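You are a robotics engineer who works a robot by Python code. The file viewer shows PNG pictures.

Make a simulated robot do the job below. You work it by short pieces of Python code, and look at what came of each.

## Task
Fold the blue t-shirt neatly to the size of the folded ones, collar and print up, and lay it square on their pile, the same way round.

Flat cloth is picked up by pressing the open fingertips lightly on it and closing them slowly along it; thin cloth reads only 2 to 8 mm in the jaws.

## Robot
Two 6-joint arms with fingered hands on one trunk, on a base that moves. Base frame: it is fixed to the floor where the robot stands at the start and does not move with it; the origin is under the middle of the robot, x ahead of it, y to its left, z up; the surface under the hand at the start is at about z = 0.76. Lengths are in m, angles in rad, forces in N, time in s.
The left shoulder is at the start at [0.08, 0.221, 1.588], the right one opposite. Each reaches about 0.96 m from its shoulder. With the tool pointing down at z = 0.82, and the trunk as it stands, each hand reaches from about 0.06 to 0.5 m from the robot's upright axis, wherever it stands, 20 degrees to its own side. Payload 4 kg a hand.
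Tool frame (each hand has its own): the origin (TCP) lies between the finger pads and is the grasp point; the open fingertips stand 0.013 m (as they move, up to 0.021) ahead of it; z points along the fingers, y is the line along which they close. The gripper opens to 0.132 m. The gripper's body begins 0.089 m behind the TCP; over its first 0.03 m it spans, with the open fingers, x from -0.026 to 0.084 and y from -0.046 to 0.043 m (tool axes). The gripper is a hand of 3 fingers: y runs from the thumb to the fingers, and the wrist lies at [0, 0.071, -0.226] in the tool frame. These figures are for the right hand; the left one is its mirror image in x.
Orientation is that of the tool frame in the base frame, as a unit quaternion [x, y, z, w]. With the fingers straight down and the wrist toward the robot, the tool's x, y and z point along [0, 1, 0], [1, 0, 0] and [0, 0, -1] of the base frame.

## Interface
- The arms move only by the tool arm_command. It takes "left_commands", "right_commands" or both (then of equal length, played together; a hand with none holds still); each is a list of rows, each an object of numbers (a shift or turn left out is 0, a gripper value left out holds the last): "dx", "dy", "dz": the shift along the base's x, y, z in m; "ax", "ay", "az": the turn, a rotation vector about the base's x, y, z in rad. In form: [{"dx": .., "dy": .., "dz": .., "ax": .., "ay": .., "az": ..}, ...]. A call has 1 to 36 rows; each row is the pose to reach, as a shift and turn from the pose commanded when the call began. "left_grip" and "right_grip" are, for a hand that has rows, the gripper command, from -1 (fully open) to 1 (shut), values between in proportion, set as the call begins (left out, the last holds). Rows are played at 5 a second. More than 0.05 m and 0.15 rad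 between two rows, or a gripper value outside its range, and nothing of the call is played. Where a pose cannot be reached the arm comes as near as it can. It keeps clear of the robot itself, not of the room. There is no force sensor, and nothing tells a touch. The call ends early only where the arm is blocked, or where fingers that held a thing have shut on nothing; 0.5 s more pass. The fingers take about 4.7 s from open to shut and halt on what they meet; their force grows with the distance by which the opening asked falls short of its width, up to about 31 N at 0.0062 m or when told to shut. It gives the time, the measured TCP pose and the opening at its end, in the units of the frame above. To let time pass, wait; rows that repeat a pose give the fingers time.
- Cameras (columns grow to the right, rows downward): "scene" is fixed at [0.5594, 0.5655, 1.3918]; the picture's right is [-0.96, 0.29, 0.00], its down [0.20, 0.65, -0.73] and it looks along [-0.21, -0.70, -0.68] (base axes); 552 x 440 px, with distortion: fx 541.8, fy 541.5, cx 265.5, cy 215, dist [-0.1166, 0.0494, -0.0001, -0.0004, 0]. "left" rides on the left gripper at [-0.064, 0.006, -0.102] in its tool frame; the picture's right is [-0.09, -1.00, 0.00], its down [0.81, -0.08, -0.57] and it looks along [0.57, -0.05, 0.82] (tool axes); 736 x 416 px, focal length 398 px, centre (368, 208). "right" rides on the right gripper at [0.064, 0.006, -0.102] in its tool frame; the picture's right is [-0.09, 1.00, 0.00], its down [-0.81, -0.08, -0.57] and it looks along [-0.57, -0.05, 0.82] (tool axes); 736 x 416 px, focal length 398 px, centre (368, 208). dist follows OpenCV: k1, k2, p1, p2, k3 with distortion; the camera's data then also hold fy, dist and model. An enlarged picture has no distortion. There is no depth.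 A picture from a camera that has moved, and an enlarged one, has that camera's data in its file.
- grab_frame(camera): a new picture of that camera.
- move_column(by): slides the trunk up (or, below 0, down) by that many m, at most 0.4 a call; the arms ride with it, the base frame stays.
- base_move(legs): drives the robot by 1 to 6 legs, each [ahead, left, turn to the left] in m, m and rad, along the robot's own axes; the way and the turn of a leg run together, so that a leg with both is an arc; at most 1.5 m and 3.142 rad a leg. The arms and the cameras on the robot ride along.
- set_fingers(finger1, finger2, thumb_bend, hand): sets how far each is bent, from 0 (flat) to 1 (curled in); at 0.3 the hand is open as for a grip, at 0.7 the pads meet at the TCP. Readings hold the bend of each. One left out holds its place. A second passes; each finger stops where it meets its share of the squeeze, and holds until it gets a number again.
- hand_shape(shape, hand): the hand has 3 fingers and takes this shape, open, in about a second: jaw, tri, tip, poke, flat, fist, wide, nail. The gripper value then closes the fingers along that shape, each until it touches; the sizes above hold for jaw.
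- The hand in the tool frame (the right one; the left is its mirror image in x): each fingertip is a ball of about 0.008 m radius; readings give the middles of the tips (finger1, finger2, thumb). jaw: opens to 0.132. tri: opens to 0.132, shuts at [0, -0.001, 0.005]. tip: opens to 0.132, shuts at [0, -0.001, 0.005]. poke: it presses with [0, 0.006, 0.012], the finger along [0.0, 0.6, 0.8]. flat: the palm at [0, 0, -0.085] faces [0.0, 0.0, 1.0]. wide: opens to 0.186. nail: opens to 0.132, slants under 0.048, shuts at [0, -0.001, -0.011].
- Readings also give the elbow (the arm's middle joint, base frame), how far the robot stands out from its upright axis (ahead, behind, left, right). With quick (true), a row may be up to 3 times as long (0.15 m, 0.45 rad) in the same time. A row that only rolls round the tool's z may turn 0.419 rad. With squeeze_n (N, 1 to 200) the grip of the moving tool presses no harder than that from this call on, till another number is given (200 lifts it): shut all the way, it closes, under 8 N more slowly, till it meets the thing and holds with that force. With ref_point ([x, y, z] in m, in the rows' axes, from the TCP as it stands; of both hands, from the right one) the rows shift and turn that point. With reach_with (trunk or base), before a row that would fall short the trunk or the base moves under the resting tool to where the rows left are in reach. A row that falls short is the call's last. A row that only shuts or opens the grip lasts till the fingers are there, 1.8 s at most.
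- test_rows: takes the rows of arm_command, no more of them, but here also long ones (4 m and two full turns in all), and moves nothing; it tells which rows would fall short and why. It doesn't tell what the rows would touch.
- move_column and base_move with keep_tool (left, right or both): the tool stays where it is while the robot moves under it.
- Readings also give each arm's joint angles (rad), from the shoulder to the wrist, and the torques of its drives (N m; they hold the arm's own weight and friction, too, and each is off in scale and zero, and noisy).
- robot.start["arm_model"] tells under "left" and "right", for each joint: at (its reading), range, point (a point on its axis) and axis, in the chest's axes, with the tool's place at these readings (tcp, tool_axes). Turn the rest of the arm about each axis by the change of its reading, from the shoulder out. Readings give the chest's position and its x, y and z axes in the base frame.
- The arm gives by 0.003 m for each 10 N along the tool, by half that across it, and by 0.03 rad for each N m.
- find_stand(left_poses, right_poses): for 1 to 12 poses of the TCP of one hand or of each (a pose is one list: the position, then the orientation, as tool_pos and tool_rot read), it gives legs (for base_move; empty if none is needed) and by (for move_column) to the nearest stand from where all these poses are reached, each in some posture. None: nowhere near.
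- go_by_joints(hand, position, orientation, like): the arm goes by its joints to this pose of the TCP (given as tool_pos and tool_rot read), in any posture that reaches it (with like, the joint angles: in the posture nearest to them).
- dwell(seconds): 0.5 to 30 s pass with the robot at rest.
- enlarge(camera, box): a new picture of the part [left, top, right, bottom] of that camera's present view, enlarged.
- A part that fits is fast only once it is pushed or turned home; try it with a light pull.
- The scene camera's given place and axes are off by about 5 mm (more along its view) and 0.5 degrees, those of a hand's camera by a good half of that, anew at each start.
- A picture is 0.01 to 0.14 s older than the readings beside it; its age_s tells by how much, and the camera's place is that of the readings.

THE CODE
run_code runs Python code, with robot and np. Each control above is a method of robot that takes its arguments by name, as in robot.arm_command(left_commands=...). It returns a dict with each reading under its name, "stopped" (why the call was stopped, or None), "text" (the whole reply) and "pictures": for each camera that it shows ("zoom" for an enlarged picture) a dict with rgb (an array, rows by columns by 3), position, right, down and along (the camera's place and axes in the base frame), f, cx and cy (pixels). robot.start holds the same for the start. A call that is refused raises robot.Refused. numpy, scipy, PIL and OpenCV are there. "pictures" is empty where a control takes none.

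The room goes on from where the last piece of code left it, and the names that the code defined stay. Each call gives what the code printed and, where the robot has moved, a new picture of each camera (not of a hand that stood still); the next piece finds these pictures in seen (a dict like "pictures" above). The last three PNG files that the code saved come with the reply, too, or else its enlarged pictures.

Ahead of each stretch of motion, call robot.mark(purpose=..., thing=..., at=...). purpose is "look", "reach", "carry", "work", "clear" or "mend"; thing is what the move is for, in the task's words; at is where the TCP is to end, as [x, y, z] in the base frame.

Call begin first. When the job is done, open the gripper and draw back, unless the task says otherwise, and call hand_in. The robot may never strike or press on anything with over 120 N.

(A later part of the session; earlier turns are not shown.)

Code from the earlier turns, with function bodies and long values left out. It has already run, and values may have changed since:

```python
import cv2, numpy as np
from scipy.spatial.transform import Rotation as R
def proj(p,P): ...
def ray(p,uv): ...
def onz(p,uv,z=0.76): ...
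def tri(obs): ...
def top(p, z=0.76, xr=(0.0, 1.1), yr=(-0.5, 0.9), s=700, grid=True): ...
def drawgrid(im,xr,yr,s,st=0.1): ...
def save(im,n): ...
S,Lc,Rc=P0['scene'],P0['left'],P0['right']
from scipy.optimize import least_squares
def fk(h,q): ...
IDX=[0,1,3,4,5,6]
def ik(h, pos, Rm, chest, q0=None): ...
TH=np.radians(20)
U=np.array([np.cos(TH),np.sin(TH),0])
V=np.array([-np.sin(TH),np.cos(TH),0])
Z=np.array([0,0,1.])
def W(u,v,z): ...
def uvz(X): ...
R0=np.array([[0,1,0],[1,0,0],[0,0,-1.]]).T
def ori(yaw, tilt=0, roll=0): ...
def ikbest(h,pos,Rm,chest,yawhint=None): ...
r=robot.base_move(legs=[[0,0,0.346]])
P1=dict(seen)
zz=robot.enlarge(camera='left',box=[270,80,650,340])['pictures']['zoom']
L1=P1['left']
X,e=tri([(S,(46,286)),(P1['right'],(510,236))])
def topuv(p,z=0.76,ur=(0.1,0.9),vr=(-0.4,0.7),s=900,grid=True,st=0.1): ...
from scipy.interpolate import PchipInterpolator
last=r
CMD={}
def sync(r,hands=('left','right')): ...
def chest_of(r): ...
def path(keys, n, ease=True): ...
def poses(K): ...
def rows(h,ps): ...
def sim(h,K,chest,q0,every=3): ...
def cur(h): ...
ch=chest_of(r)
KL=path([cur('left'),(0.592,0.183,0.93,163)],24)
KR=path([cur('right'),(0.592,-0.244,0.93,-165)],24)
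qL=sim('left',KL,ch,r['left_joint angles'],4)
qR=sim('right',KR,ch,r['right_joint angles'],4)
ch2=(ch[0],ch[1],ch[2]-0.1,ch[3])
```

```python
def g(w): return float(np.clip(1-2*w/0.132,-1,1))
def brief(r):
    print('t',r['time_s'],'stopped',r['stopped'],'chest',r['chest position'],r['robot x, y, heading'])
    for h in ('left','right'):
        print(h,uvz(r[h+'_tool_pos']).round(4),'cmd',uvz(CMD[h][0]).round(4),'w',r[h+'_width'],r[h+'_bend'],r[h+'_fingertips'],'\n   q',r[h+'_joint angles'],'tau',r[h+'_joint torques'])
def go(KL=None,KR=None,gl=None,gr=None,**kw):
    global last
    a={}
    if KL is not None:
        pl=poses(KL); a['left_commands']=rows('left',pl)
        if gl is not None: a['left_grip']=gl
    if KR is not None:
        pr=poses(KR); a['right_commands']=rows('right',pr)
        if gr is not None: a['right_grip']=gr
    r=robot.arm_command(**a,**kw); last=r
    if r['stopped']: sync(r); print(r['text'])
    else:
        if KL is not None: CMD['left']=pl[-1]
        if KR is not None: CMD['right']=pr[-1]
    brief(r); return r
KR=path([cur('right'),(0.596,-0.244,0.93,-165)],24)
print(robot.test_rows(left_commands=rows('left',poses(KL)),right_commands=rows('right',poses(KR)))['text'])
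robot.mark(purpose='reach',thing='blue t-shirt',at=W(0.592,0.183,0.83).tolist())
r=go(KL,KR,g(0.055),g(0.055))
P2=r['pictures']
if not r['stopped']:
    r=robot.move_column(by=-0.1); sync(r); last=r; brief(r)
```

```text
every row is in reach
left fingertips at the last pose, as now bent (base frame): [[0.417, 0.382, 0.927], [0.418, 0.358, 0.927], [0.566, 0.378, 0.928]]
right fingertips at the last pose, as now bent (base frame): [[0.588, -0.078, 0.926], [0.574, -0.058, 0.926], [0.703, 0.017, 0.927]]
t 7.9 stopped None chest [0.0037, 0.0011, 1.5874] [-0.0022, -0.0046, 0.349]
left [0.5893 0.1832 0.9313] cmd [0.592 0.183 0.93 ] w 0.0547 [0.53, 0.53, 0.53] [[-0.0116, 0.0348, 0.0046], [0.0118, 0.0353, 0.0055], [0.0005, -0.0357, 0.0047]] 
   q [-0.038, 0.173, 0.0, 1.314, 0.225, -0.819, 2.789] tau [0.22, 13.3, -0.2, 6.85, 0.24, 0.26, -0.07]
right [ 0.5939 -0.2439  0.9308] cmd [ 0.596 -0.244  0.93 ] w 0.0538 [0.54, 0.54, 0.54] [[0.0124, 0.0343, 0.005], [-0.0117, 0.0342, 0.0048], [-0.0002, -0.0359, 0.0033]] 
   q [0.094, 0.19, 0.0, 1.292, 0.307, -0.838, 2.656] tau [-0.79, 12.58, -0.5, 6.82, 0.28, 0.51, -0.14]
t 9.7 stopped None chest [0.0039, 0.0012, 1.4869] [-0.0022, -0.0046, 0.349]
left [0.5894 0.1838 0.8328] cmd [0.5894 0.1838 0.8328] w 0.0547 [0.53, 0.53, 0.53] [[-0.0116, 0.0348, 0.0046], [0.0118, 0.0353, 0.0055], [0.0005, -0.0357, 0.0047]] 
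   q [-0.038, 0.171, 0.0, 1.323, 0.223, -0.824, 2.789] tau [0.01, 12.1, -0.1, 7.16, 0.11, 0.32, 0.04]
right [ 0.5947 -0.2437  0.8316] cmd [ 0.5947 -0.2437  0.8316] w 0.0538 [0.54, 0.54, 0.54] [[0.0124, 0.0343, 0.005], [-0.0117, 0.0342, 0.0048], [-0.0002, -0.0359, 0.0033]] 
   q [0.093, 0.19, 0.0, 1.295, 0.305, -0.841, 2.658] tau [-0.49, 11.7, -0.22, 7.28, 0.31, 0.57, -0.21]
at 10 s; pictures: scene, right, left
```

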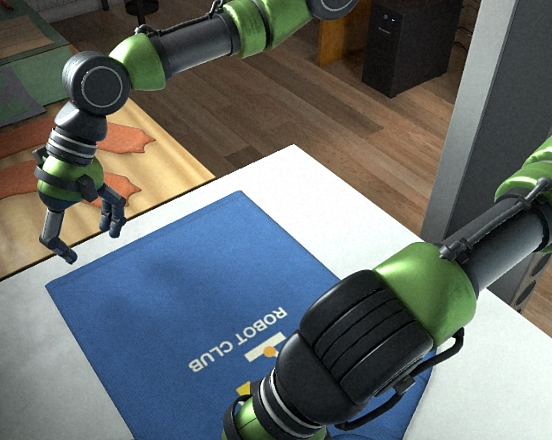

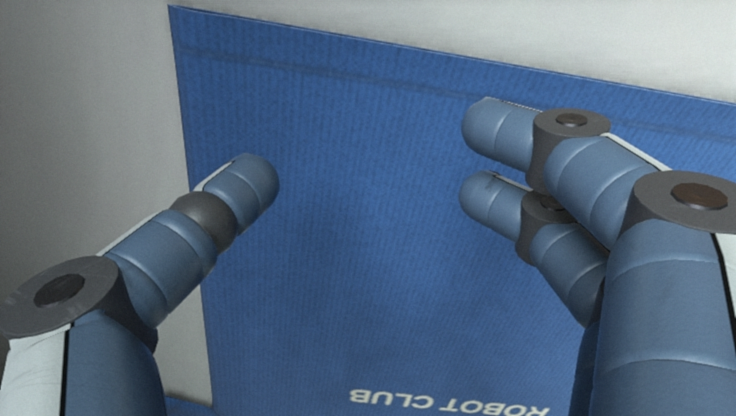

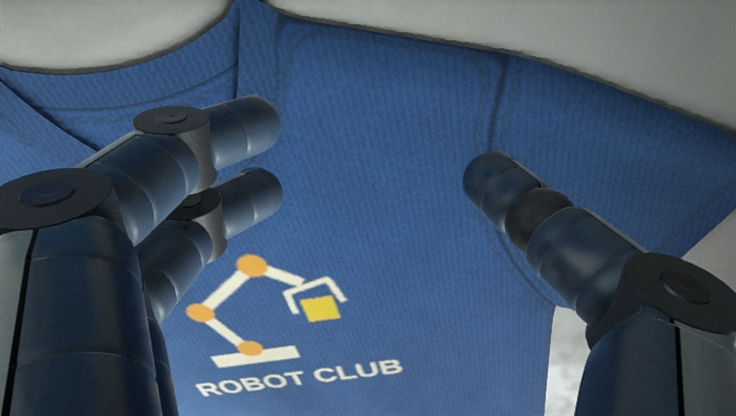

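```python
P3=dict(seen)
L3,R3=P3['left'],P3['right']
def blob(p,uv,col='orange',rad=22):
    im=p['rgb'].astype(int); u,v=int(uv[0]),int(uv[1])
    y0,x0=max(v-rad,0),max(u-rad,0)
    s=im[y0:v+rad,x0:u+rad]
    m=(s[...,0]-s[...,2]>50)
    ys,xs=np.nonzero(m); return (xs.mean()+x0,ys.mean()+y0)
for n,a,b,c in [('j1',(575,113),(252,265),(286.5,405)),('j2',(648,55),(200,312),(299.5,367)),('yel',(536,67),(320,308),(248,392))]:
    a=blob(Lc,a);b=blob(L3,b);c=blob(S,c,rad=13)
    X,e=tri([(Lc,a),(L3,b)]); print(n,uvz(X).round(4),e, uvz(onz(S,c,X[2])).round(4))
X,e=tri([(P1['right'],(510,236)),(R3,(168,5))]); print('hemF',uvz(X).round(4),e)
X,e=tri([(Lc,(331,79)),(L3,(555,305))]); print('pitF',uvz(X).round(4),e)
X,e=tri([(Lc,(414,236)),(L3,(506,55))]); print('shF',uvz(X).round(4),e)
save(np.hstack([P2['left']['rgb'],P2['right']['rgb']]),'a.png')
save(np.hstack([topuv(L3,0.765,(0.4,0.8),(-0.05,0.3),1500,st=0.05),topuv(R3,0.765,(0.4,0.8),(-0.32,0.03),1500,st=0.05)]),'b.png')
```

```text
j1 [0.4986 0.0966 0.7578] [array([-2.7, -0.1]), array([-3.1,  1.2])] [0.5017 0.0929 0.7578]
j2 [0.4501 0.0635 0.7581] [array([-2.6, -0.2]), array([-2.5,  1.1])] [0.4541 0.0607 0.7581]
yel [0.5287 0.0518 0.7583] [array([-3.6,  0.3]), array([-3.5,  1.3])] [0.5306 0.0492 0.7583]
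hemF [ 0.6798 -0.2695  0.762 ] [array([-2.2, -0.4]), array([-5.8, -0.8])]
pitF [0.6789 0.0242 0.7571] [array([-4.5,  2.5]), array([-6.4,  0.5])]
shF [0.6475 0.1907 0.7568] [array([-4.1,  2.1]), array([-10.8,   3.4])]
Traceback (most recent call last):
  File "code12", line 16, in <module>
    save(np.hstack([P2['left']['rgb'],P2['right']['rgb']]),'a.png')
                    ~~^^^^^^^^
KeyError: 'left'
at 10 s; pictures: none, as the robot has not moved
```

```python
def crop(p,uv,r=20,k=6):
    im=np.pad(p['rgb'],((r+2,r+2),(r+2,r+2),(0,0))); u,v=int(round(uv[0])),int(round(uv[1]))
    s=im[v+2:v+2*r+3,u+2:u+2*r+3]; s=cv2.resize(s,None,fx=k,fy=k,interpolation=cv2.INTER_CUBIC)
    c=(int((r+0.5+uv[0]-u)*k),int((r+0.5+uv[1]-v)*k)); cv2.drawMarker(s,c,(255,0,0),cv2.MARKER_CROSS,14,1); return s
R1=P1['right'];S3=P3['scene']
items=[(R1,(510,236)),(R3,(168,5)),(S3,(46,286)),(Rc,(161,142)),(S3,(241,190)),(Lc,(331,79)),(L3,(555,305)),(Lc,(414,236)),(L3,(506,55)),(Lc,(520,250)),(L1,(442,58)),(Rc,(222,189)),(R1,(174,296)),(S3,(215,177)),(S3,(294,144))]
cs=[crop(*i) for i in items]
save(np.vstack([np.hstack(cs[i:i+5]) for i in (0,5,10)]),'a.png')
def tips(r,h):
    p=np.array(r[h+'_tool_pos']);Rm=R.from_quat(r[h+'_tool_rot']).as_matrix(); return p+np.array(r[h+'_fingertips'])@Rm.T
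ims=[]
for h in ('left','right'):
    p=P3[h]; im=cv2.resize(p['rgb'],None,fx=2,fy=2)
    for t in tips(last,h):
        uv=proj(p,t); d=(t-p['position'])@p['along']; cv2.circle(im,(int(uv[0]*2),int(uv[1]*2)),int(2*0.008*p['f']/d),(255,0,0),1)
    ims.append(im[120:560,300:1200])
save(np.vstack(ims),'b.png')
```

```text
at 10 s; pictures: a.png, b.png
```

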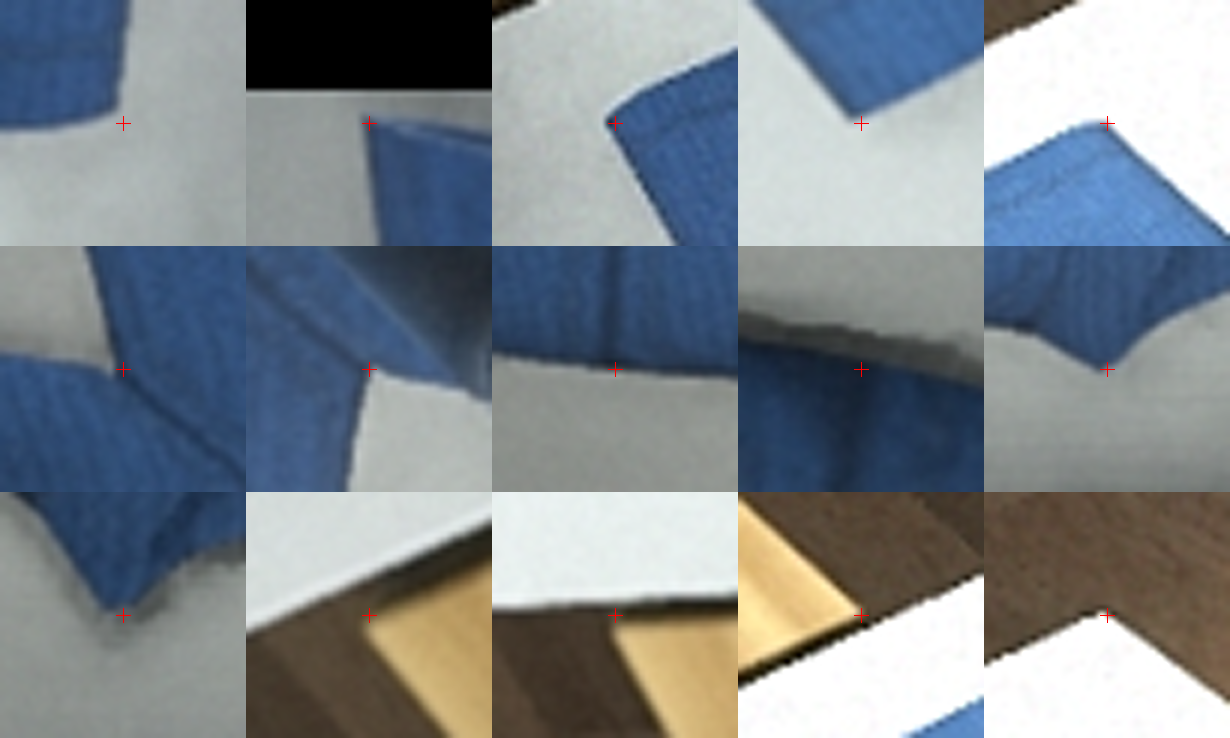

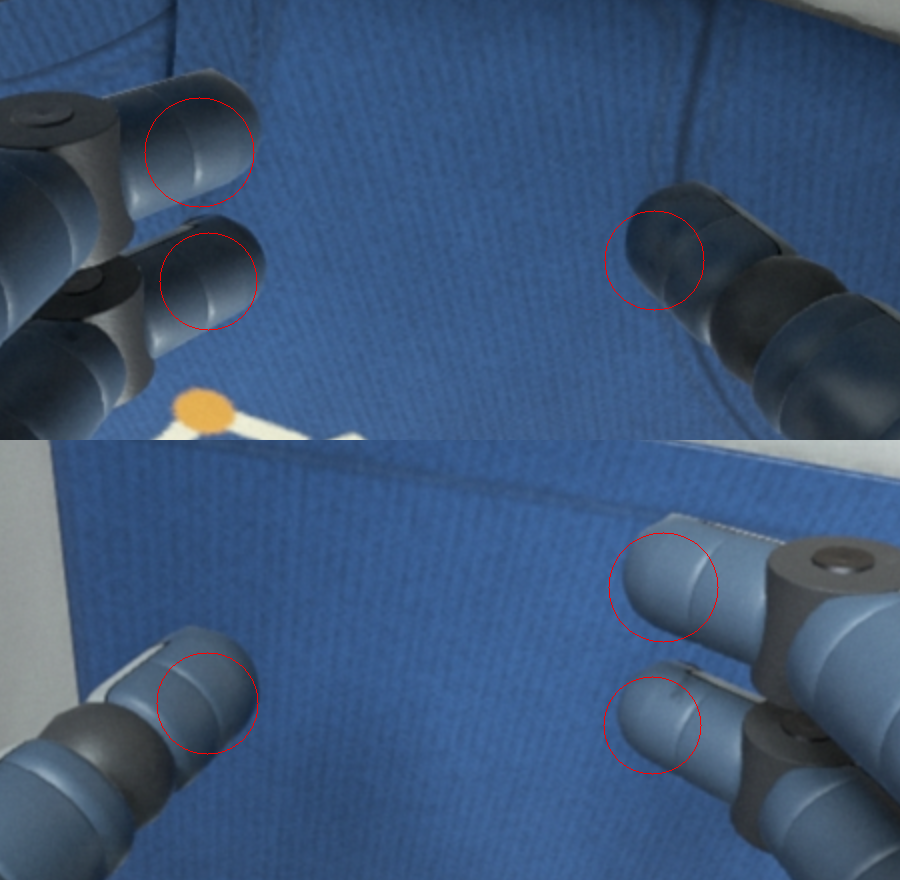

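```python
def corr(p,x):
    A=np.array([p['right'],p['down'],p['along']]).T
    A2=A@R.from_rotvec(x[3:6]).as_matrix()
    q=dict(p); q['position']=np.asarray(p['position'])+A@x[:3]; q['right'],q['down'],q['along']=A2.T; return q
F={'j1':[('left',Lc,blob(Lc,(575,113))),('left',L3,blob(L3,(252,265))),('scene',S,blob(S,(286.5,405),rad=13))],
'j2':[('left',Lc,blob(Lc,(648,55))),('left',L3,blob(L3,(200,312))),('scene',S,blob(S,(299.5,367),rad=13))],
'yel':[('left',Lc,blob(Lc,(536,67))),('left',L3,blob(L3,(320,308))),('scene',S,blob(S,(248,392),rad=15))],
'j3':[('left',L3,blob(L3,(251,348),rad=18)),('scene',S,blob(S,(270,351),rad=11))],
'hemF':[('right',R1,(509,234)),('right',R3,(167.5,4.3)),('scene',S3,(45.2,286))],
'hemN':[('right',Rc,(160,141.5)),('scene',S3,(241,190.2))],
'pitF':[('left',Lc,(330,79.3)),('left',L3,(554.5,305))],
'shF':[('left',Lc,(412.7,235.7)),('left',L3,(505.5,52))],
'neck':[('left',Lc,(520,250)),('left',L1,(440.7,57.7))],
'wood':[('right',Rc,(221.3,191)),('right',R1,(173,297.5))],
}
names=list(F); X0=np.array([tri([(p,uv) for c,p,uv in F[n]])[0] for n in names])
ci={'left':0,'right':1,'scene':2}
tL=tips(last,'left');tR=tips(last,'right')
TO=[('left',L3,tL[0],((300+207)/2,(120+130)/2)),('left',L3,tL[1],((300+216)/2,(120+265)/2)),('left',L3,tL[2],((300+676)/2,(120+240)/2)),
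    ('right',R3,tR[0],((300+677)/2,(120+135)/2)),('right',R3,tR[1],((300+666)/2,(120+275)/2)),('right',R3,tR[2],((300+207)/2,(120+248)/2))]
def res(x):
    C=x[:18].reshape(3,6); X=x[19:].reshape(-1,3); z=x[18]; o=[]
    for i,n in enumerate(names):
        for c,p,uv in F[n]: o+=list((proj(corr(p,C[ci[c]]),X[i])-uv)/(0.5 if c=='scene' else 1.0))
        if n in('j1','j2','j3','yel'): o.append((X[i,2]-z)/0.0007)
        elif n!='wood': o.append((X[i,2]-z+0.001)/0.0015)
    for c,p,t,uv in TO: o+=list((proj(corr(p,C[ci[c]]),t)-uv)/np.array([3.,10.]))
    for k,s in enumerate((.6,.6,1)): o+=list(C[k,:3]/(0.004*s))+list(C[k,3:]/(np.radians(.4)*s))
    return np.array(o)
sol=least_squares(res,np.r_[np.zeros(18),0.762,X0.ravel()],x_scale=0.001)
CAL=sol.x[:18].reshape(3,6); cov=np.linalg.inv(sol.jac.T@sol.jac)
print(CAL.round(4),'z',sol.x[18],'+-',np.sqrt(cov[18,18]),'chi2',2*sol.cost,len(sol.fun)-len(sol.x))
for n,X in zip(names,sol.x[19:].reshape(-1,3)): print(n,uvz(X).round(4))
def cam(c,p=None): return corr(p if p is not None else seen[c],CAL[ci[c]])
zc=sol.x[18]
for n,uv in [('neckF',(440.7,57.7)),('neckN',(597,72))]: print(n,uvz(onz(cam('left',L1),uv,zc)).round(4))
for n,a,b in [('orange',blob(Lc,(560,366),rad=12),blob(L1,(447,235),rad=14)),('collar tip',(437,356),(286,178))]:
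    X,e=tri([(cam('left',Lc),a),(cam('left',L1),b)]); print(n,uvz(X).round(3),e)
save(np.hstack([topuv(cam('left',L3),zc,(0.4,0.8),(-0.05,0.3),1500,st=0.05),topuv(cam('right',R3),zc,(0.4,0.8),(-0.32,0.03),1500,st=0.05)]),'b.png')
```

```text
[[-0.0018  0.0031  0.0032 -0.0041  0.0004  0.0025]
 [-0.0008  0.0015  0.003  -0.0006 -0.0019 -0.0027]
 [ 0.003  -0.0018 -0.0018 -0.0036 -0.0003 -0.0011]] z 0.7645629738424051 +- 0.0016712005078152092 chi2 14.30011656892187 38
j1 [0.5024 0.0988 0.7647]
j2 [0.4551 0.0667 0.7646]
yel [0.531  0.0551 0.7646]
j3 [0.4722 0.0248 0.7646]
hemF [ 0.6773 -0.2671  0.7636]
hemN [ 0.3131 -0.2684  0.7642]
pitF [0.6773 0.0264 0.7632]
shF [0.6475 0.1897 0.7626]
neck [0.5494 0.2332 0.7634]
wood [ 0.325  -0.33    0.7586]
neckF [0.55   0.2329 0.7646]
neckN [0.4347 0.2324 0.7646]
orange [0.528 0.352 0.816] [array([-0.6, -0. ]), array([0.8, 0.1])]
collar tip [0.652 0.314 0.811] [array([-1.6,  0.7]), array([ 2.7, -0.3])]
at 10 s; pictures: b.png
```

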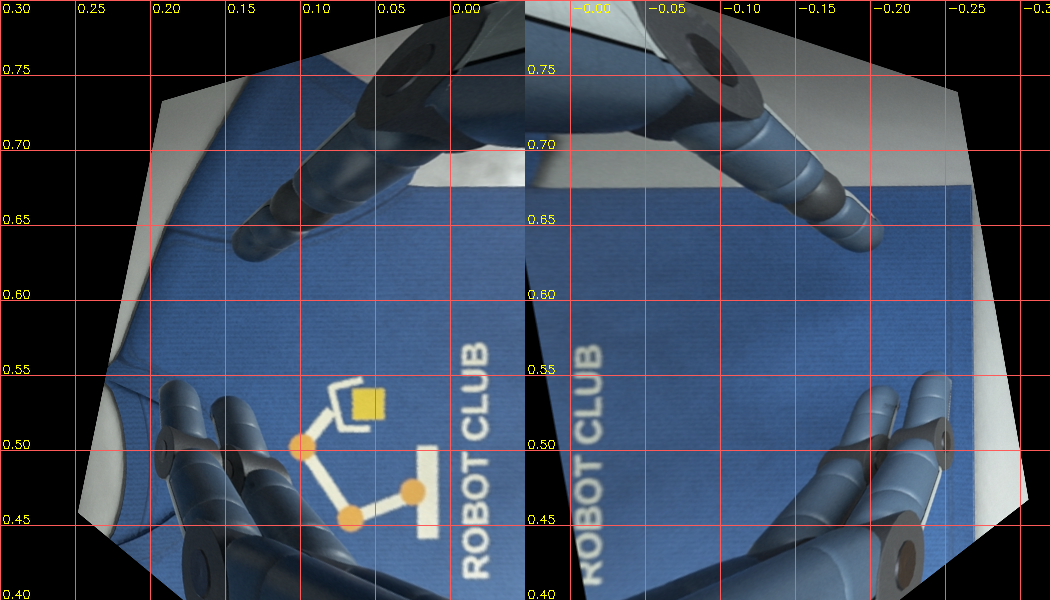

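```python
robot.mark(purpose='reach',thing='blue t-shirt',at=W(0.5905,0.187,0.776).tolist())
KL=path([cur('left'),(0.5905,0.187,0.795,163),(0.5905,0.187,0.7765,163)],7); KR=path([cur('right'),(0.593,-0.244,0.795,-165),(0.593,-0.244,0.776,-165)],7)
r=go(KL,KR)
```

```text
t 11.4 stopped None chest [0.0036, 0.0012, 1.487] [-0.0022, -0.0046, 0.349]
left [0.5903 0.1869 0.7763] cmd [0.5905 0.187  0.7765] w 0.0547 [0.53, 0.53, 0.53] [[-0.0116, 0.0348, 0.0046], [0.0118, 0.0353, 0.0055], [0.0005, -0.0357, 0.0047]] 
   q [-0.031, 0.225, 0.0, 1.079, 0.283, -0.642, 2.709] tau [-0.32, 13.15, 0.08, 6.31, 0.31, 0.36, -0.05]
right [ 0.5919 -0.2438  0.7766] cmd [ 0.593 -0.244  0.776] w 0.0538 [0.54, 0.54, 0.54] [[0.0124, 0.0343, 0.005], [-0.0117, 0.0342, 0.0048], [-0.0002, -0.0359, 0.0033]] 
   q [0.093, 0.232, 0.0, 1.072, 0.367, -0.667, 2.571] tau [-1.14, 11.98, -0.36, 5.96, 0.18, 0.58, -0.19]
at 11 s; pictures: scene, right, left
```

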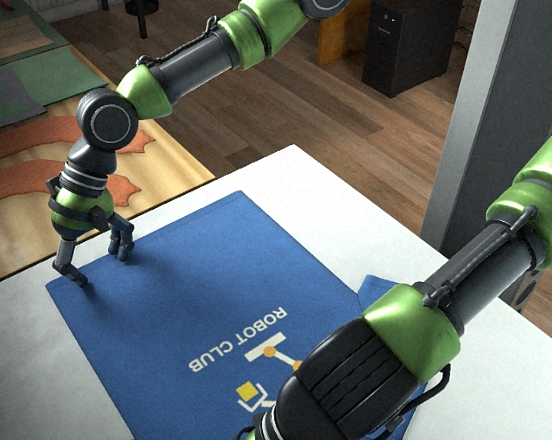

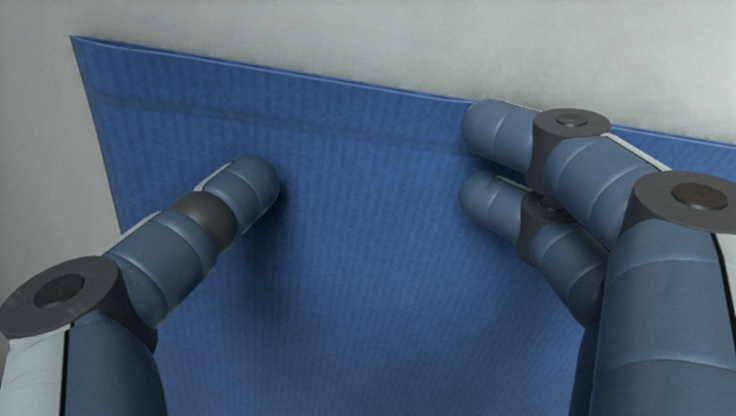

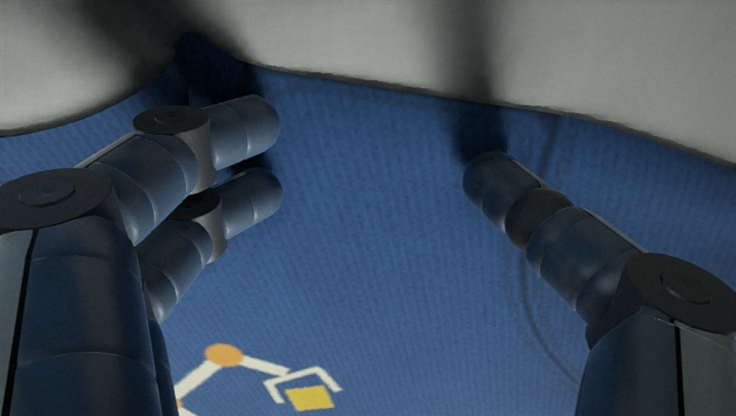

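```python
P4=dict(seen)
def dz(h,d,n=2):
    c=cur(h); return np.array([c+np.array([0,0,d*(i+1)/n,0,0,0]) for i in range(n)])
r=go(dz('left',-0.003),dz('right',-0.003))
```

```text
t 12.1 stopped None chest [0.0016, 0.0008, 1.4872] [-0.0022, -0.0046, 0.349]
left [0.5904 0.1869 0.7756] cmd [0.5905 0.187  0.7735] w 0.055 [0.53, 0.53, 0.53] [[-0.0116, 0.0348, 0.0046], [0.0118, 0.0353, 0.0055], [0.0005, -0.0357, 0.0047]] 
   q [-0.031, 0.232, 0.0, 1.065, 0.284, -0.635, 2.707] tau [-0.04, 11.22, -0.32, 5.07, 0.06, 0.09, 0.01]
right [ 0.5924 -0.2438  0.7758] cmd [ 0.593 -0.244  0.773] w 0.055 [0.53, 0.53, 0.53] [[0.0123, 0.0355, 0.0048], [-0.0123, 0.0363, 0.0042], [-0.0002, -0.0359, 0.0033]] 
   q [0.093, 0.239, 0.0, 1.054, 0.368, -0.658, 2.569] tau [-0.48, 10.04, -0.24, 3.89, 0.03, 0.46, -0.29]
at 12 s; pictures: scene
```

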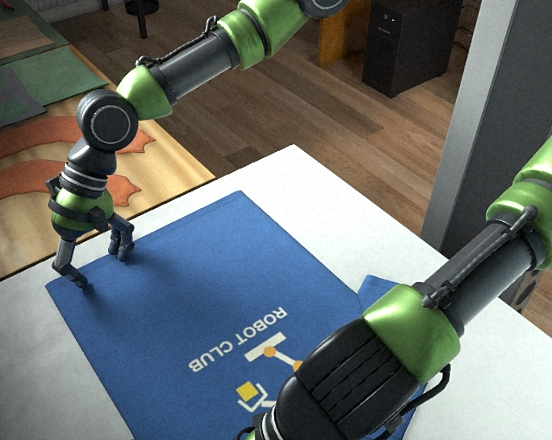

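```python
robot.mark(purpose='work',thing='blue t-shirt',at=W(0.5905,0.187,0.776).tolist())
r=go(dz('left',0,11),dz('right',0,11),1,1)
for c in ('left','right'): save(robot.grab_frame(camera=c)['pictures'][c]['rgb'],c+'.png')
```

```text
t 17.8 stopped None chest [0.0018, 0.0005, 1.487] [-0.0022, -0.0046, 0.349]
left [0.5912 0.1862 0.7757] cmd [0.5905 0.187  0.7735] w 0.0003 [0.71, 0.71, 0.68] [[-0.012, 0.0061, 0.0047], [0.0115, 0.0057, 0.005], [0.0006, -0.0114, 0.0034]] 
   q [-0.031, 0.232, 0.0, 1.065, 0.29, -0.634, 2.704] tau [1.16, 9.58, -0.05, 4.22, -0.27, 0.02, -0.18]
right [ 0.5931 -0.244   0.7759] cmd [ 0.593 -0.244  0.773] w 0.0 [0.71, 0.71, 0.7] [[0.0115, 0.0066, 0.0054], [-0.0115, 0.0071, 0.0047], [0.0001, -0.0097, 0.0038]] 
   q [0.093, 0.239, 0.0, 1.056, 0.372, -0.654, 2.564] tau [-0.03, 9.44, -0.42, 3.84, -0.12, 0.08, -0.27]
at 18 s; pictures: scene, right, left, left.png, right.png
```

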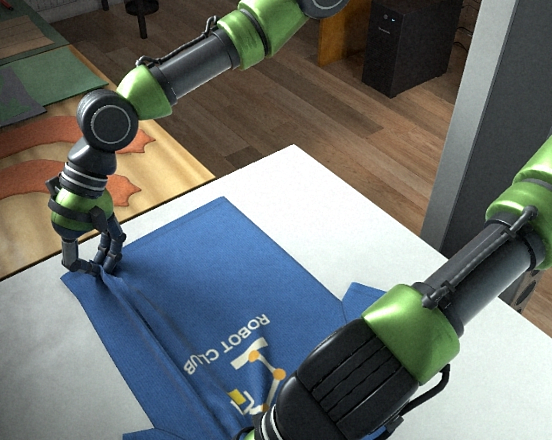

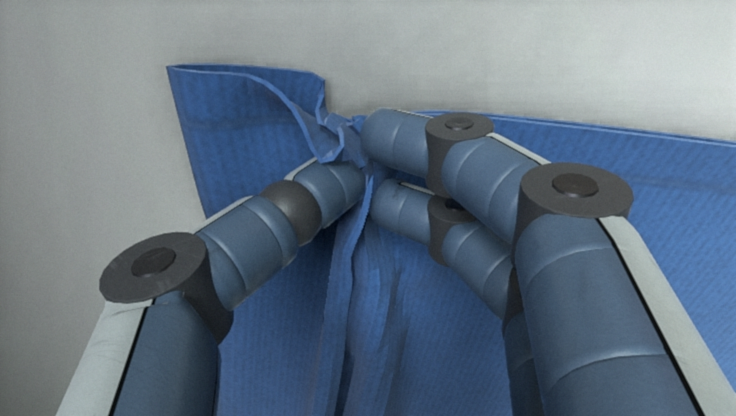

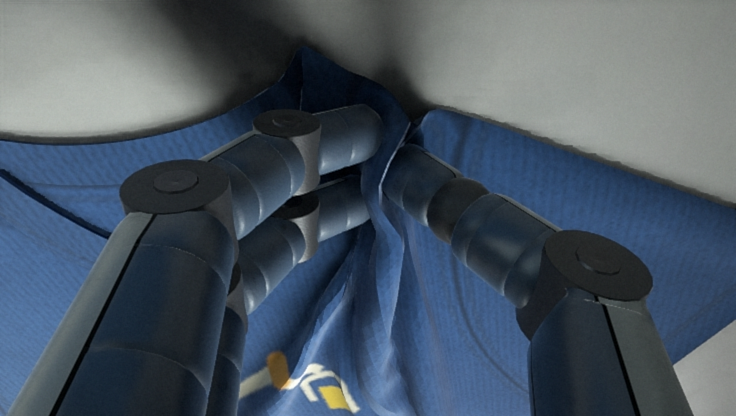

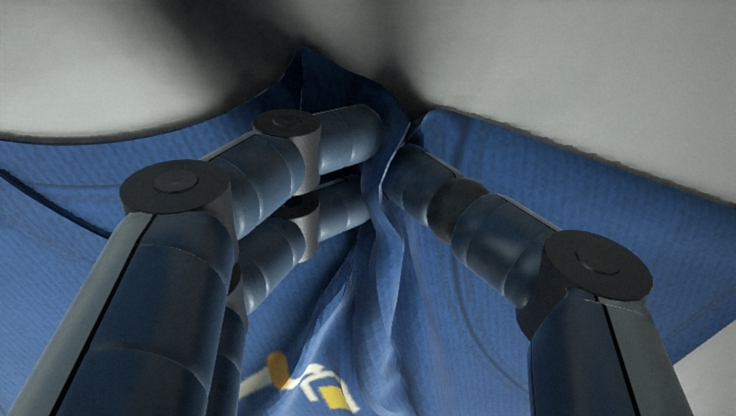

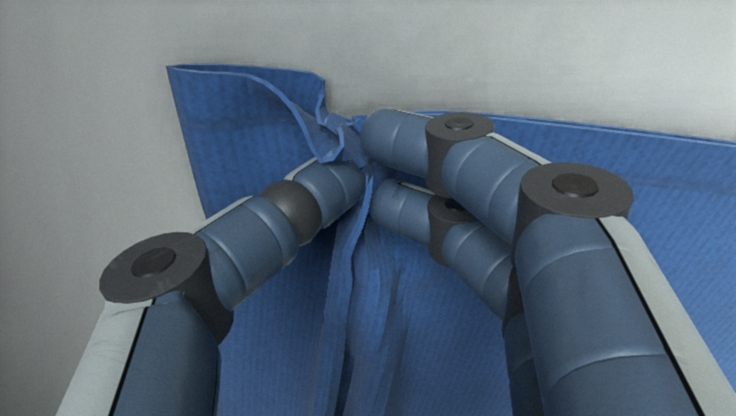

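```python
robot.mark(purpose='work',thing='blue t-shirt',at=W(0.59,0.187,0.86).tolist())
r=go(path([cur('left'),(0.592,0.187,0.86,163)],7),path([cur('right'),(0.593,-0.244,0.86,-165)],7))
```

```text
t 19.8 stopped None chest [0.0038, 0.0011, 1.487] [-0.0022, -0.0046, 0.349]
left [0.5925 0.1865 0.8589] cmd [0.592 0.187 0.86 ] w 0.0003 [0.71, 0.71, 0.68] [[-0.012, 0.0061, 0.0047], [0.0115, 0.0057, 0.005], [0.0006, -0.0114, 0.0034]] 
   q [-0.031, 0.169, 0.0, 1.401, 0.215, -0.902, 2.805] tau [0.1, 13.08, 0.23, 7.93, -0.08, 0.32, -0.16]
right [ 0.5929 -0.2437  0.8596] cmd [ 0.593 -0.244  0.86 ] w 0.0 [0.71, 0.71, 0.71] [[0.0119, 0.0055, 0.0054], [-0.0123, 0.006, 0.0043], [-0.0005, -0.0079, 0.004]] 
   q [0.091, 0.171, 0.0, 1.401, 0.281, -0.922, 2.691] tau [0.28, 12.03, -0.41, 7.76, 0.2, 0.49, -0.31]
at 20 s; pictures: scene, right, left
```

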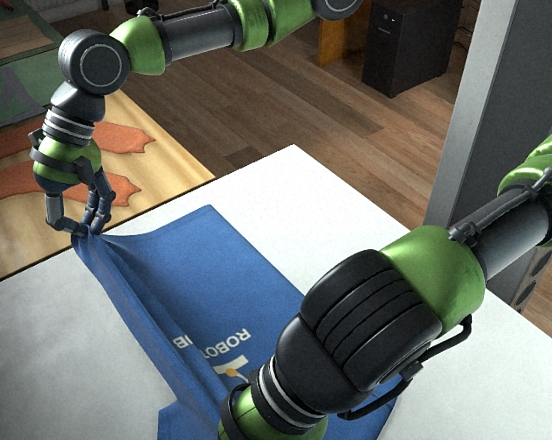

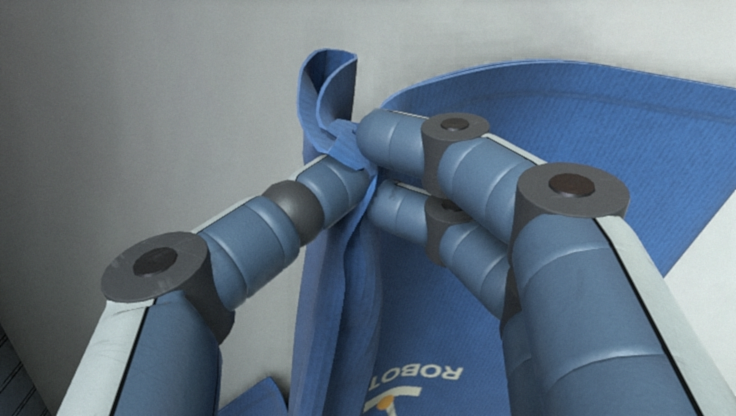

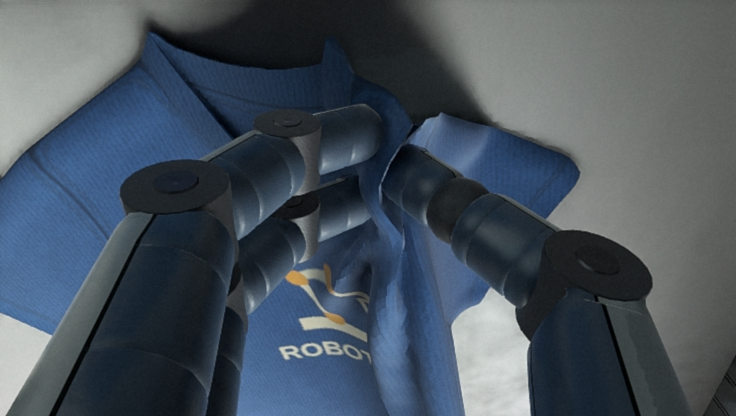

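```python
robot.mark(purpose='work',thing='blue t-shirt',at=W(0.68,0.187,1.17).tolist())
r=go(path([cur('left'),(0.62,0.187,1.02,162),(0.68,0.187,1.17,161)],16),path([cur('right'),(0.62,-0.244,1.02,-164),(0.68,-0.244,1.17,-163)],16))
```

```text
t 23.7 stopped None chest [0.005, 0.0016, 1.487] [-0.0022, -0.0046, 0.349]
left [0.6804 0.1863 1.1687] cmd [0.68  0.187 1.17 ] w 0.0003 [0.71, 0.71, 0.68] [[-0.012, 0.0061, 0.0047], [0.0115, 0.0057, 0.005], [0.0006, -0.0114, 0.0034]] 
   q [-0.021, 0.609, 0.0, 1.676, 0.195, -1.607, 2.911] tau [0.9, 19.54, -0.13, 6.53, 0.1, 0.36, -0.1]
right [ 0.6795 -0.2436  1.1695] cmd [ 0.68  -0.244  1.17 ] w 0.0 [0.71, 0.71, 0.71] [[0.0124, 0.0049, 0.0051], [-0.0123, 0.006, 0.0043], [-0.0005, -0.0079, 0.004]] 
   q [0.082, 0.609, 0.0, 1.679, 0.241, -1.62, 2.855] tau [0.03, 18.53, -0.12, 6.18, 0.17, 0.59, -0.29]
at 24 s; pictures: scene, right, left
```

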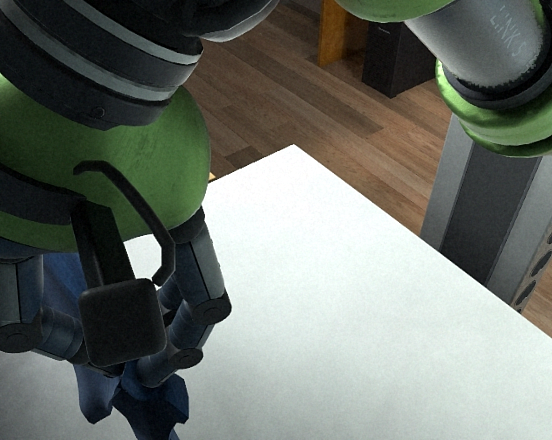

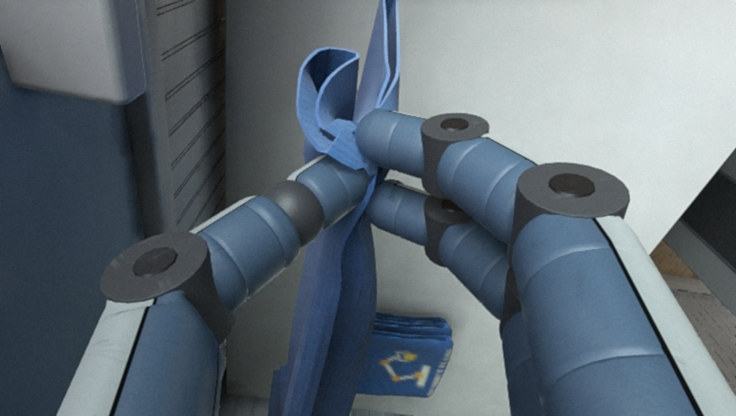

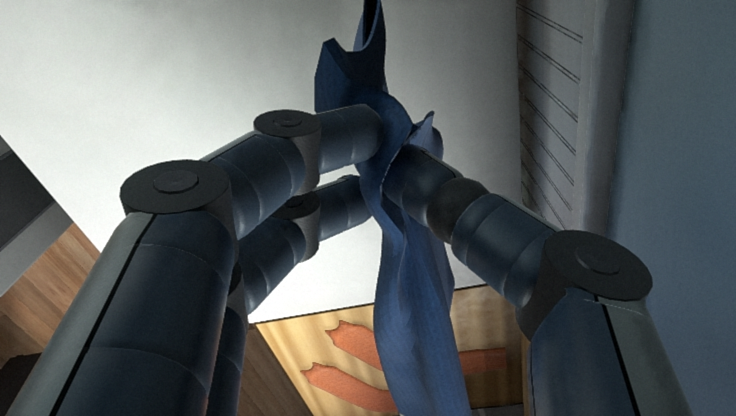

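```python
def lay(h,v,y):
    return path([cur(h),(0.66,v,1.135,y,0),(0.48,v,0.965,y,-10),(0.31,v,0.803,y,-23),(0.27,v,0.786,y,-25)],26)
KL=lay('left',0.187,161);KR=lay('right',-0.244,-163)
ch=chest_of(last)
sim('left',KL,ch,last['left_joint angles'],3);sim('right',KR,ch,last['right_joint angles'],3)
print(robot.test_rows(left_commands=rows('left',poses(KL)),right_commands=rows('right',poses(KR)))['text'])
```

```text
left [  0.678   0.187   1.166 161.      0.      0.   ] [-0.02  0.6   1.66  0.2  -1.59  2.9 ] 
left [  0.645   0.187   1.115 161.     -0.193   0.   ] [-0.02  0.45  1.75  0.2  -1.53  2.89] 
left [  0.594   0.187   1.064 161.     -2.373   0.   ] [-0.02  0.25  1.89  0.21 -1.43  2.87] 
left [  0.539   0.187   1.016 161.     -5.986   0.   ] [-0.01  0.02  2.01  0.24 -1.27  2.84] 
left [  0.484   0.187   0.968 161.     -9.773   0.   ] [ 0.01 -0.2   2.07  0.3  -1.05  2.77] 
left [  0.433   0.187   0.915 161.    -13.526   0.   ] [ 0.03 -0.39  2.05  0.41 -0.8   2.63] 
left [  0.382   0.187   0.861 161.    -17.747   0.   ] [ 0.06 -0.54  1.95  0.68 -0.55  2.32] 
left [  0.329   0.187   0.815 161.    -21.835   0.   ] [ 0.15 -0.64  1.82  1.25 -0.44  1.69] 
left [  0.275   0.187   0.788 161.    -24.785   0.   ] [ 0.41 -0.72  1.72  1.58 -0.65  1.19] 
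left [  0.27    0.187   0.786 161.    -25.      0.   ] [ 0.46 -0.73  1.71  1.57 -0.7   1.17] 
right [   0.678   -0.244    1.166 -163.       0.       0.   ] [ 0.08  0.6   1.66  0.24 -1.6   2.85] 
right [   0.645   -0.244    1.115 -163.      -0.193    0.   ] [ 0.09  0.46  1.75  0.24 -1.54  2.84] 
right [   0.594   -0.244    1.064 -163.      -2.373    0.   ] [ 0.1   0.25  1.88  0.27 -1.45  2.8 ] 
right [   0.539   -0.244    1.016 -163.      -5.986    0.   ] [ 0.13  0.03  2.    0.32 -1.3   2.74] 
right [   0.484   -0.244    0.968 -163.      -9.773    0.   ] [ 0.18 -0.19  2.06  0.4  -1.1   2.63] 
right [   0.433   -0.244    0.915 -163.     -13.526    0.   ] [ 0.24 -0.37  2.04  0.56 -0.89  2.42] 
right [   0.382   -0.244    0.861 -163.     -17.747    0.   ] [ 0.35 -0.51  1.94  0.87 -0.73  2.04] 
right [   0.329   -0.244    0.815 -163.     -21.835    0.   ] [ 0.57 -0.6   1.8   1.23 -0.79  1.53] 
right [   0.275   -0.244    0.788 -163.     -24.785    0.   ] [ 1.03 -0.65  1.7   1.28 -1.16  1.17] 
right [   0.27    -0.244    0.786 -163.     -25.       0.   ] [ 1.09 -0.65  1.69  1.26 -1.2   1.14] 
left hand would fall short: row 23, 24, 25, 26 (row 23: the arm would meet the robot's body; short by 0.005 m and 0.0 rad; no clear posture reaches the last pose from here; it does with the base 0.1 m ahead and 0.0 to the left; it does with the tool turned by [0.0, -0.262, 0.0] rad about the base axes; with reach_with the robot looks for a place from which the rows are in reach)
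right hand would fall short: row 18, 19, 20, 21, 22, 23, 24, 25, 26 (row 18: the arm would meet the robot's body; short by 0.023 m and 0.017 rad; the last pose is in reach with the trunk moved by 0.05 m; with reach_with the robot looks for a place from which the rows are in reach)
left fingertips at the last pose, as now bent (base frame): [[0.186, 0.28, 0.778], [0.187, 0.256, 0.778], [0.202, 0.268, 0.786]]
right fingertips at the last pose, as now bent (base frame): [[0.342, -0.148, 0.779], [0.327, -0.129, 0.78], [0.344, -0.132, 0.785]]
at 25 s; pictures: scene
```

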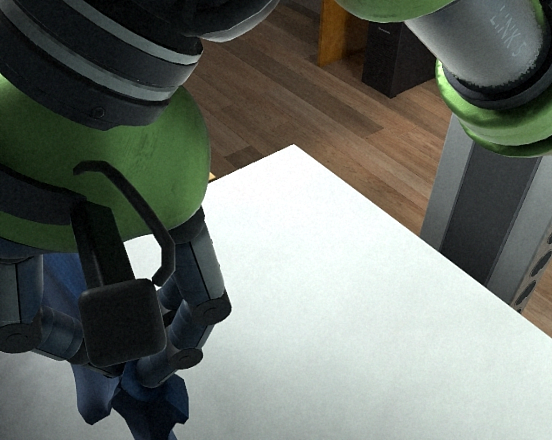

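```python
def test(KL=None,KR=None):
    a={}
    if KL is not None: a['left_commands']=rows('left',poses(KL))
    if KR is not None: a['right_commands']=rows('right',poses(KR))
    t=robot.test_rows(**a)['text']; print('\n'.join(l for l in t.split('\n') if 'fingertips at' not in l)); return t
def lay(h,v,y,T,ue=0.27,y2=None):
    y2=y if y2 is None else y2
    return path([cur(h),(0.66,v,1.135,y,0),(0.48,v,0.965,(y+y2)/2,T*.4),(ue+0.04,v,0.803,y2,T*.92),(ue,v,0.786,y2,T)],26)
for T,ue,dv,yl,yr in [(0,0.27,0,161,-163),(-12,0.28,0,161,-163),(0,0.28,0.02,165,-172),(-15,0.29,0.02,165,-175)]:
    print(T,ue,dv); test(lay('left',0.187+dv,161,T,ue,yl),lay('right',-0.244+dv,-163,T,ue,yr))
```

```text
0 0.27 0
right hand would fall short: row 23, 24, 25, 26 (row 23: the arm would meet the robot's body; short by 0.022 m and 0.0 rad; the last pose is in reach with the trunk moved by 0.1 m; with reach_with the robot looks for a place from which the rows are in reach)
-12 0.28 0
right hand would fall short: row 20, 21, 22, 23, 24, 25, 26 (row 20: the arm would meet the robot's body; short by 0.012 m and 0.0 rad; no clear posture reaches the last pose from here; it does with the base 0.1 m ahead and 0.0 to the left; it does with the tool turned by [-0.209, -0.157, -0.052] rad about the base axes; with reach_with the robot looks for a place from which the rows are in reach)
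0 0.28 0.02
every row is in reach
-15 0.29 0.02
left hand would fall short: row 25, 26 (row 25: the arm would meet the robot's body; short by 0.007 m and 0.0 rad; the last pose is in reach with the trunk moved by 0.05 m; with reach_with the robot looks for a place from which the rows are in reach)
at 25 s; pictures: scene
```

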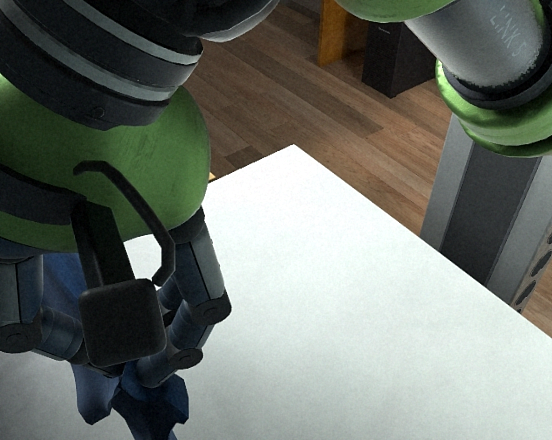

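```python
def lay(h,v,dv,y,T,ue,y2):
    return path([cur(h),(0.67,v,1.135,y,0),(0.49,v+dv/2,0.968,(y+y2)/2,T*.4),(ue+0.035,v+dv,0.803,y2,T*.92),(ue,v+dv,0.786,y2,T)],28)
KL=lay('left',0.187,0.006,161,-12,0.29,163);KR=lay('right',-0.244,0.006,-163,-12,0.29,-177)
t=test(KL,KR)
if 'every row is in reach' in t:
    robot.mark(purpose='work',thing='blue t-shirt',at=W(0.29,0.193,0.786).tolist())
    r=go(KL,KR)
```

```text
right hand would fall short: row 27, 28 (row 27: the arm would meet the robot's body; short by 0.015 m and 0.0 rad; the last pose is in reach with the trunk moved by 0.1 m; with reach_with the robot looks for a place from which the rows are in reach)
at 25 s; pictures: scene
```

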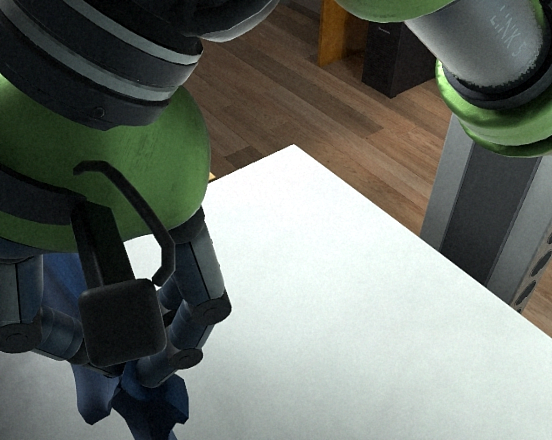

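```python
for dv,T,ue,yl,yr in [(0.012,-10,0.29,163,-179),(0.012,-6,0.29,163,-179),(0.012,-3,0.295,163,-179)]:
    KL=lay('left',0.187,dv,161,T,ue,yl);KR=lay('right',-0.244,dv,-163,T,ue,yr)
    t=test(KL,KR)
    if 'every row is in reach' in t:
        print(dv,T,ue)
        robot.mark(purpose='work',thing='blue t-shirt',at=W(ue,0.187+dv,0.786).tolist())
        r=go(KL,KR); break
```

```text
every row is in reach
0.012 -10 0.29
t 32.1 stopped None chest [-0.0001, -0.0002, 1.487] [-0.0022, -0.0046, 0.349]
left [0.2899 0.1984 0.785 ] cmd [0.29  0.199 0.786] w 0.0003 [0.71, 0.71, 0.68] [[-0.012, 0.0061, 0.0047], [0.0115, 0.0054, 0.0045], [0.0006, -0.0114, 0.0034]] 
   q [0.091, -0.639, 0.0, 1.81, 0.74, -0.445, 2.196] tau [-0.75, -2.52, 0.35, 6.4, 0.09, 0.46, -0.07]
right [ 0.2894 -0.2318  0.7856] cmd [ 0.29  -0.232  0.786] w 0.0 [0.71, 0.71, 0.71] [[0.0123, 0.0057, 0.0035], [-0.0123, 0.006, 0.0043], [-0.0005, -0.0079, 0.004]] 
   q [0.131, -0.653, 0.0, 1.815, 0.374, -0.319, 2.69] tau [-0.31, -2.23, -0.51, 6.88, 0.19, 0.61, -0.22]
at 32 s; pictures: scene, right, left
```

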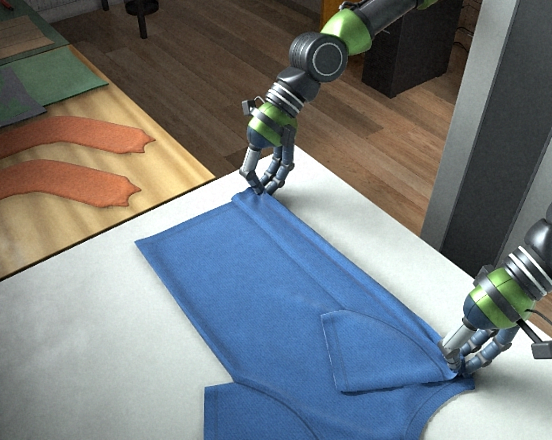

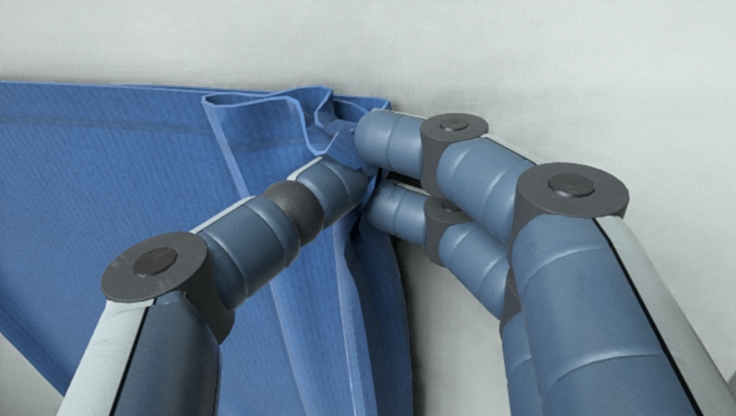

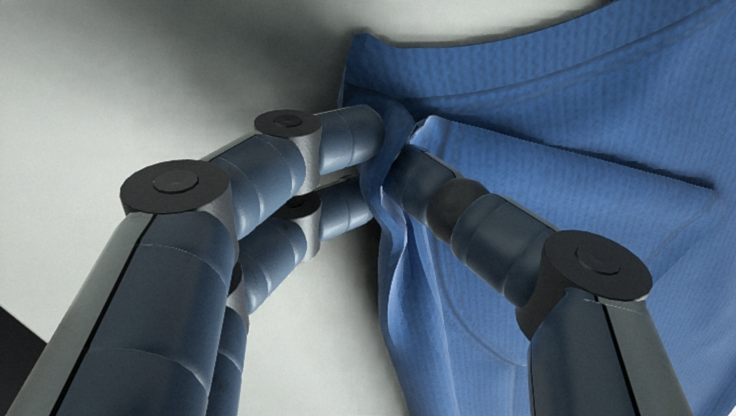

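```python
P5=dict(seen)
save(topuv(cam('scene'),0.766,(0.15,0.75),(-0.35,0.3),1500,st=0.05),'a.png')
z=robot.enlarge(camera='right',box=[180,60,460,260])['pictures']['zoom']; save(z['rgb'],'b.png')
z=robot.enlarge(camera='left',box=[280,10,560,260])['pictures']['zoom']; save(z['rgb'],'c.png')
```

```text
at 32 s; pictures: a.png, b.png, c.png
```

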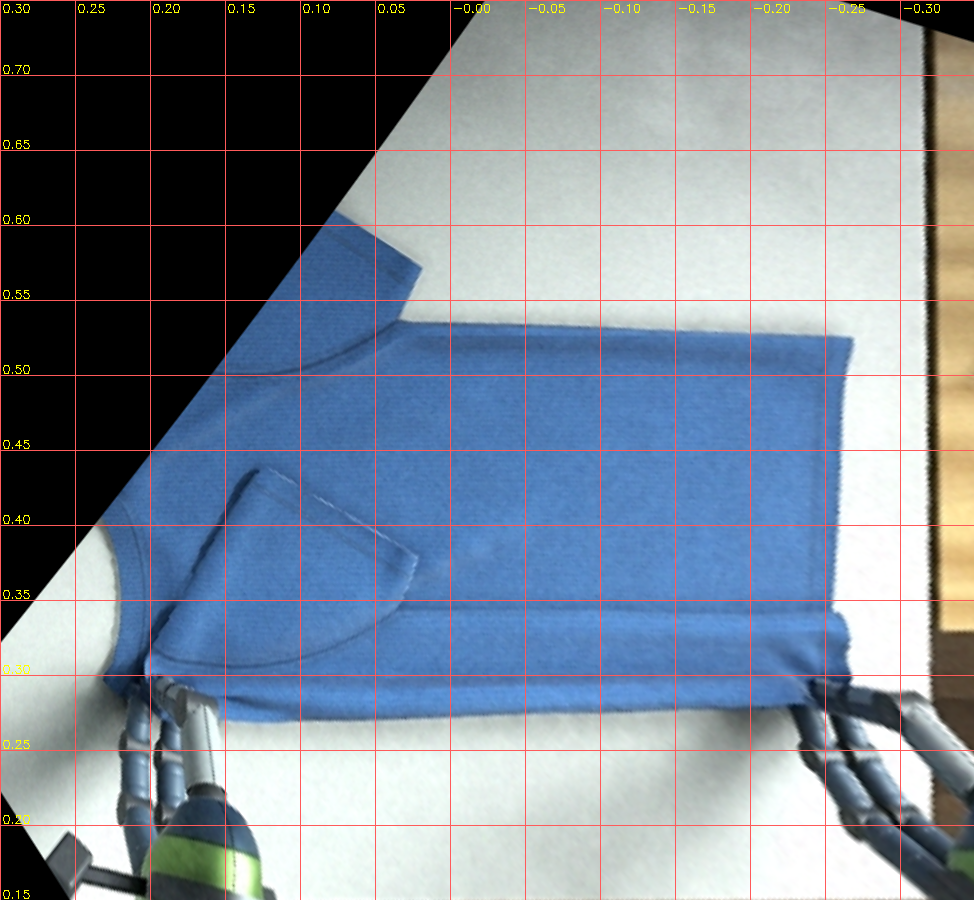

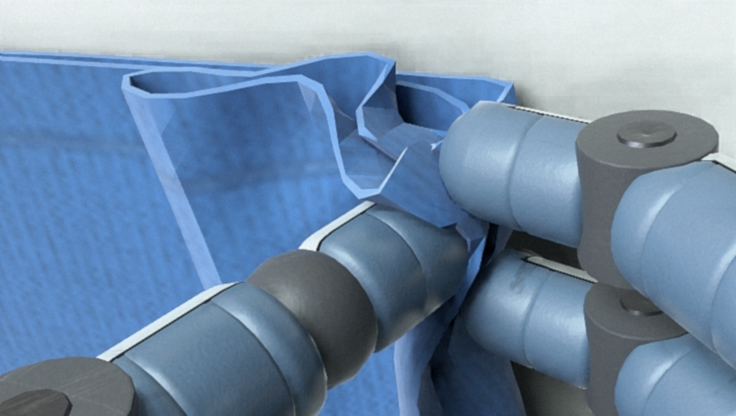

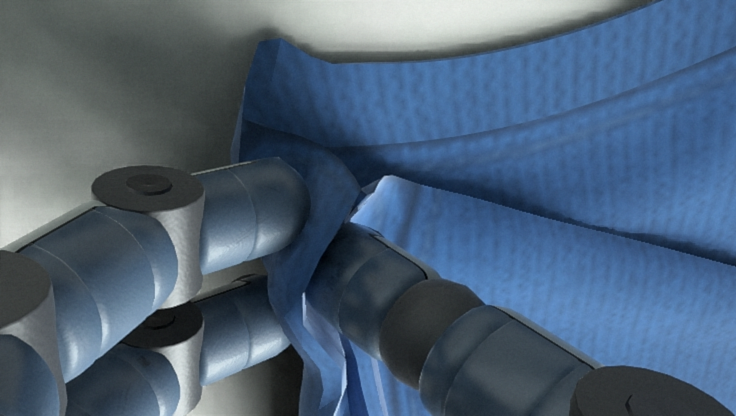

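```python
cl,cr=cur('left'),cur('right')
KL=np.vstack([dz('left',0,6),path([cl,cl+[0.002,0,0.04,0,0,0],cl+[0.03,0,0.09,0,6,0]],7)])
KR=np.vstack([dz('right',0,6),path([cr,cr+[0.002,0,0.04,0,0,0],cr+[0.03,0,0.09,0,6,0]],7)])
print(cl,cr)
t=test(KL,KR)
if 'every row is in reach' in t:
    robot.mark(purpose='clear',thing='blue t-shirt',at=W(*KL[-1,:3]).tolist())
    r=go(KL,KR,g(0.055),g(0.055))
```

```text
[  0.29    0.199   0.786 163.    -10.      0.   ] [   0.29    -0.232    0.786 -179.     -10.       0.   ]
every row is in reach
t 35.9 stopped None chest [0.0002, -0.0, 1.487] [-0.0022, -0.0046, 0.349]
left [0.32   0.1986 0.8747] cmd [0.32  0.199 0.876] w 0.055 [0.53, 0.53, 0.53] [[-0.0117, 0.0365, 0.0047], [0.0123, 0.0362, 0.0065], [0.0, -0.0369, 0.0041]] 
   q [0.023, -0.602, 0.0, 2.103, 0.319, -0.784, 2.679] tau [-0.83, -1.56, -0.14, 7.47, 0.14, 0.28, 0.04]
right [ 0.3192 -0.2318  0.8754] cmd [ 0.32  -0.232  0.876] w 0.056 [0.53, 0.53, 0.53] [[0.0117, 0.0355, 0.0056], [-0.0124, 0.0364, 0.0045], [-0.0001, -0.0371, 0.0041]] 
   q [0.079, -0.616, 0.0, 2.112, 0.098, -0.73, 2.995] tau [-1.07, -1.4, -0.26, 7.83, 0.21, 0.54, -0.14]
at 36 s; pictures: scene, right, left
```

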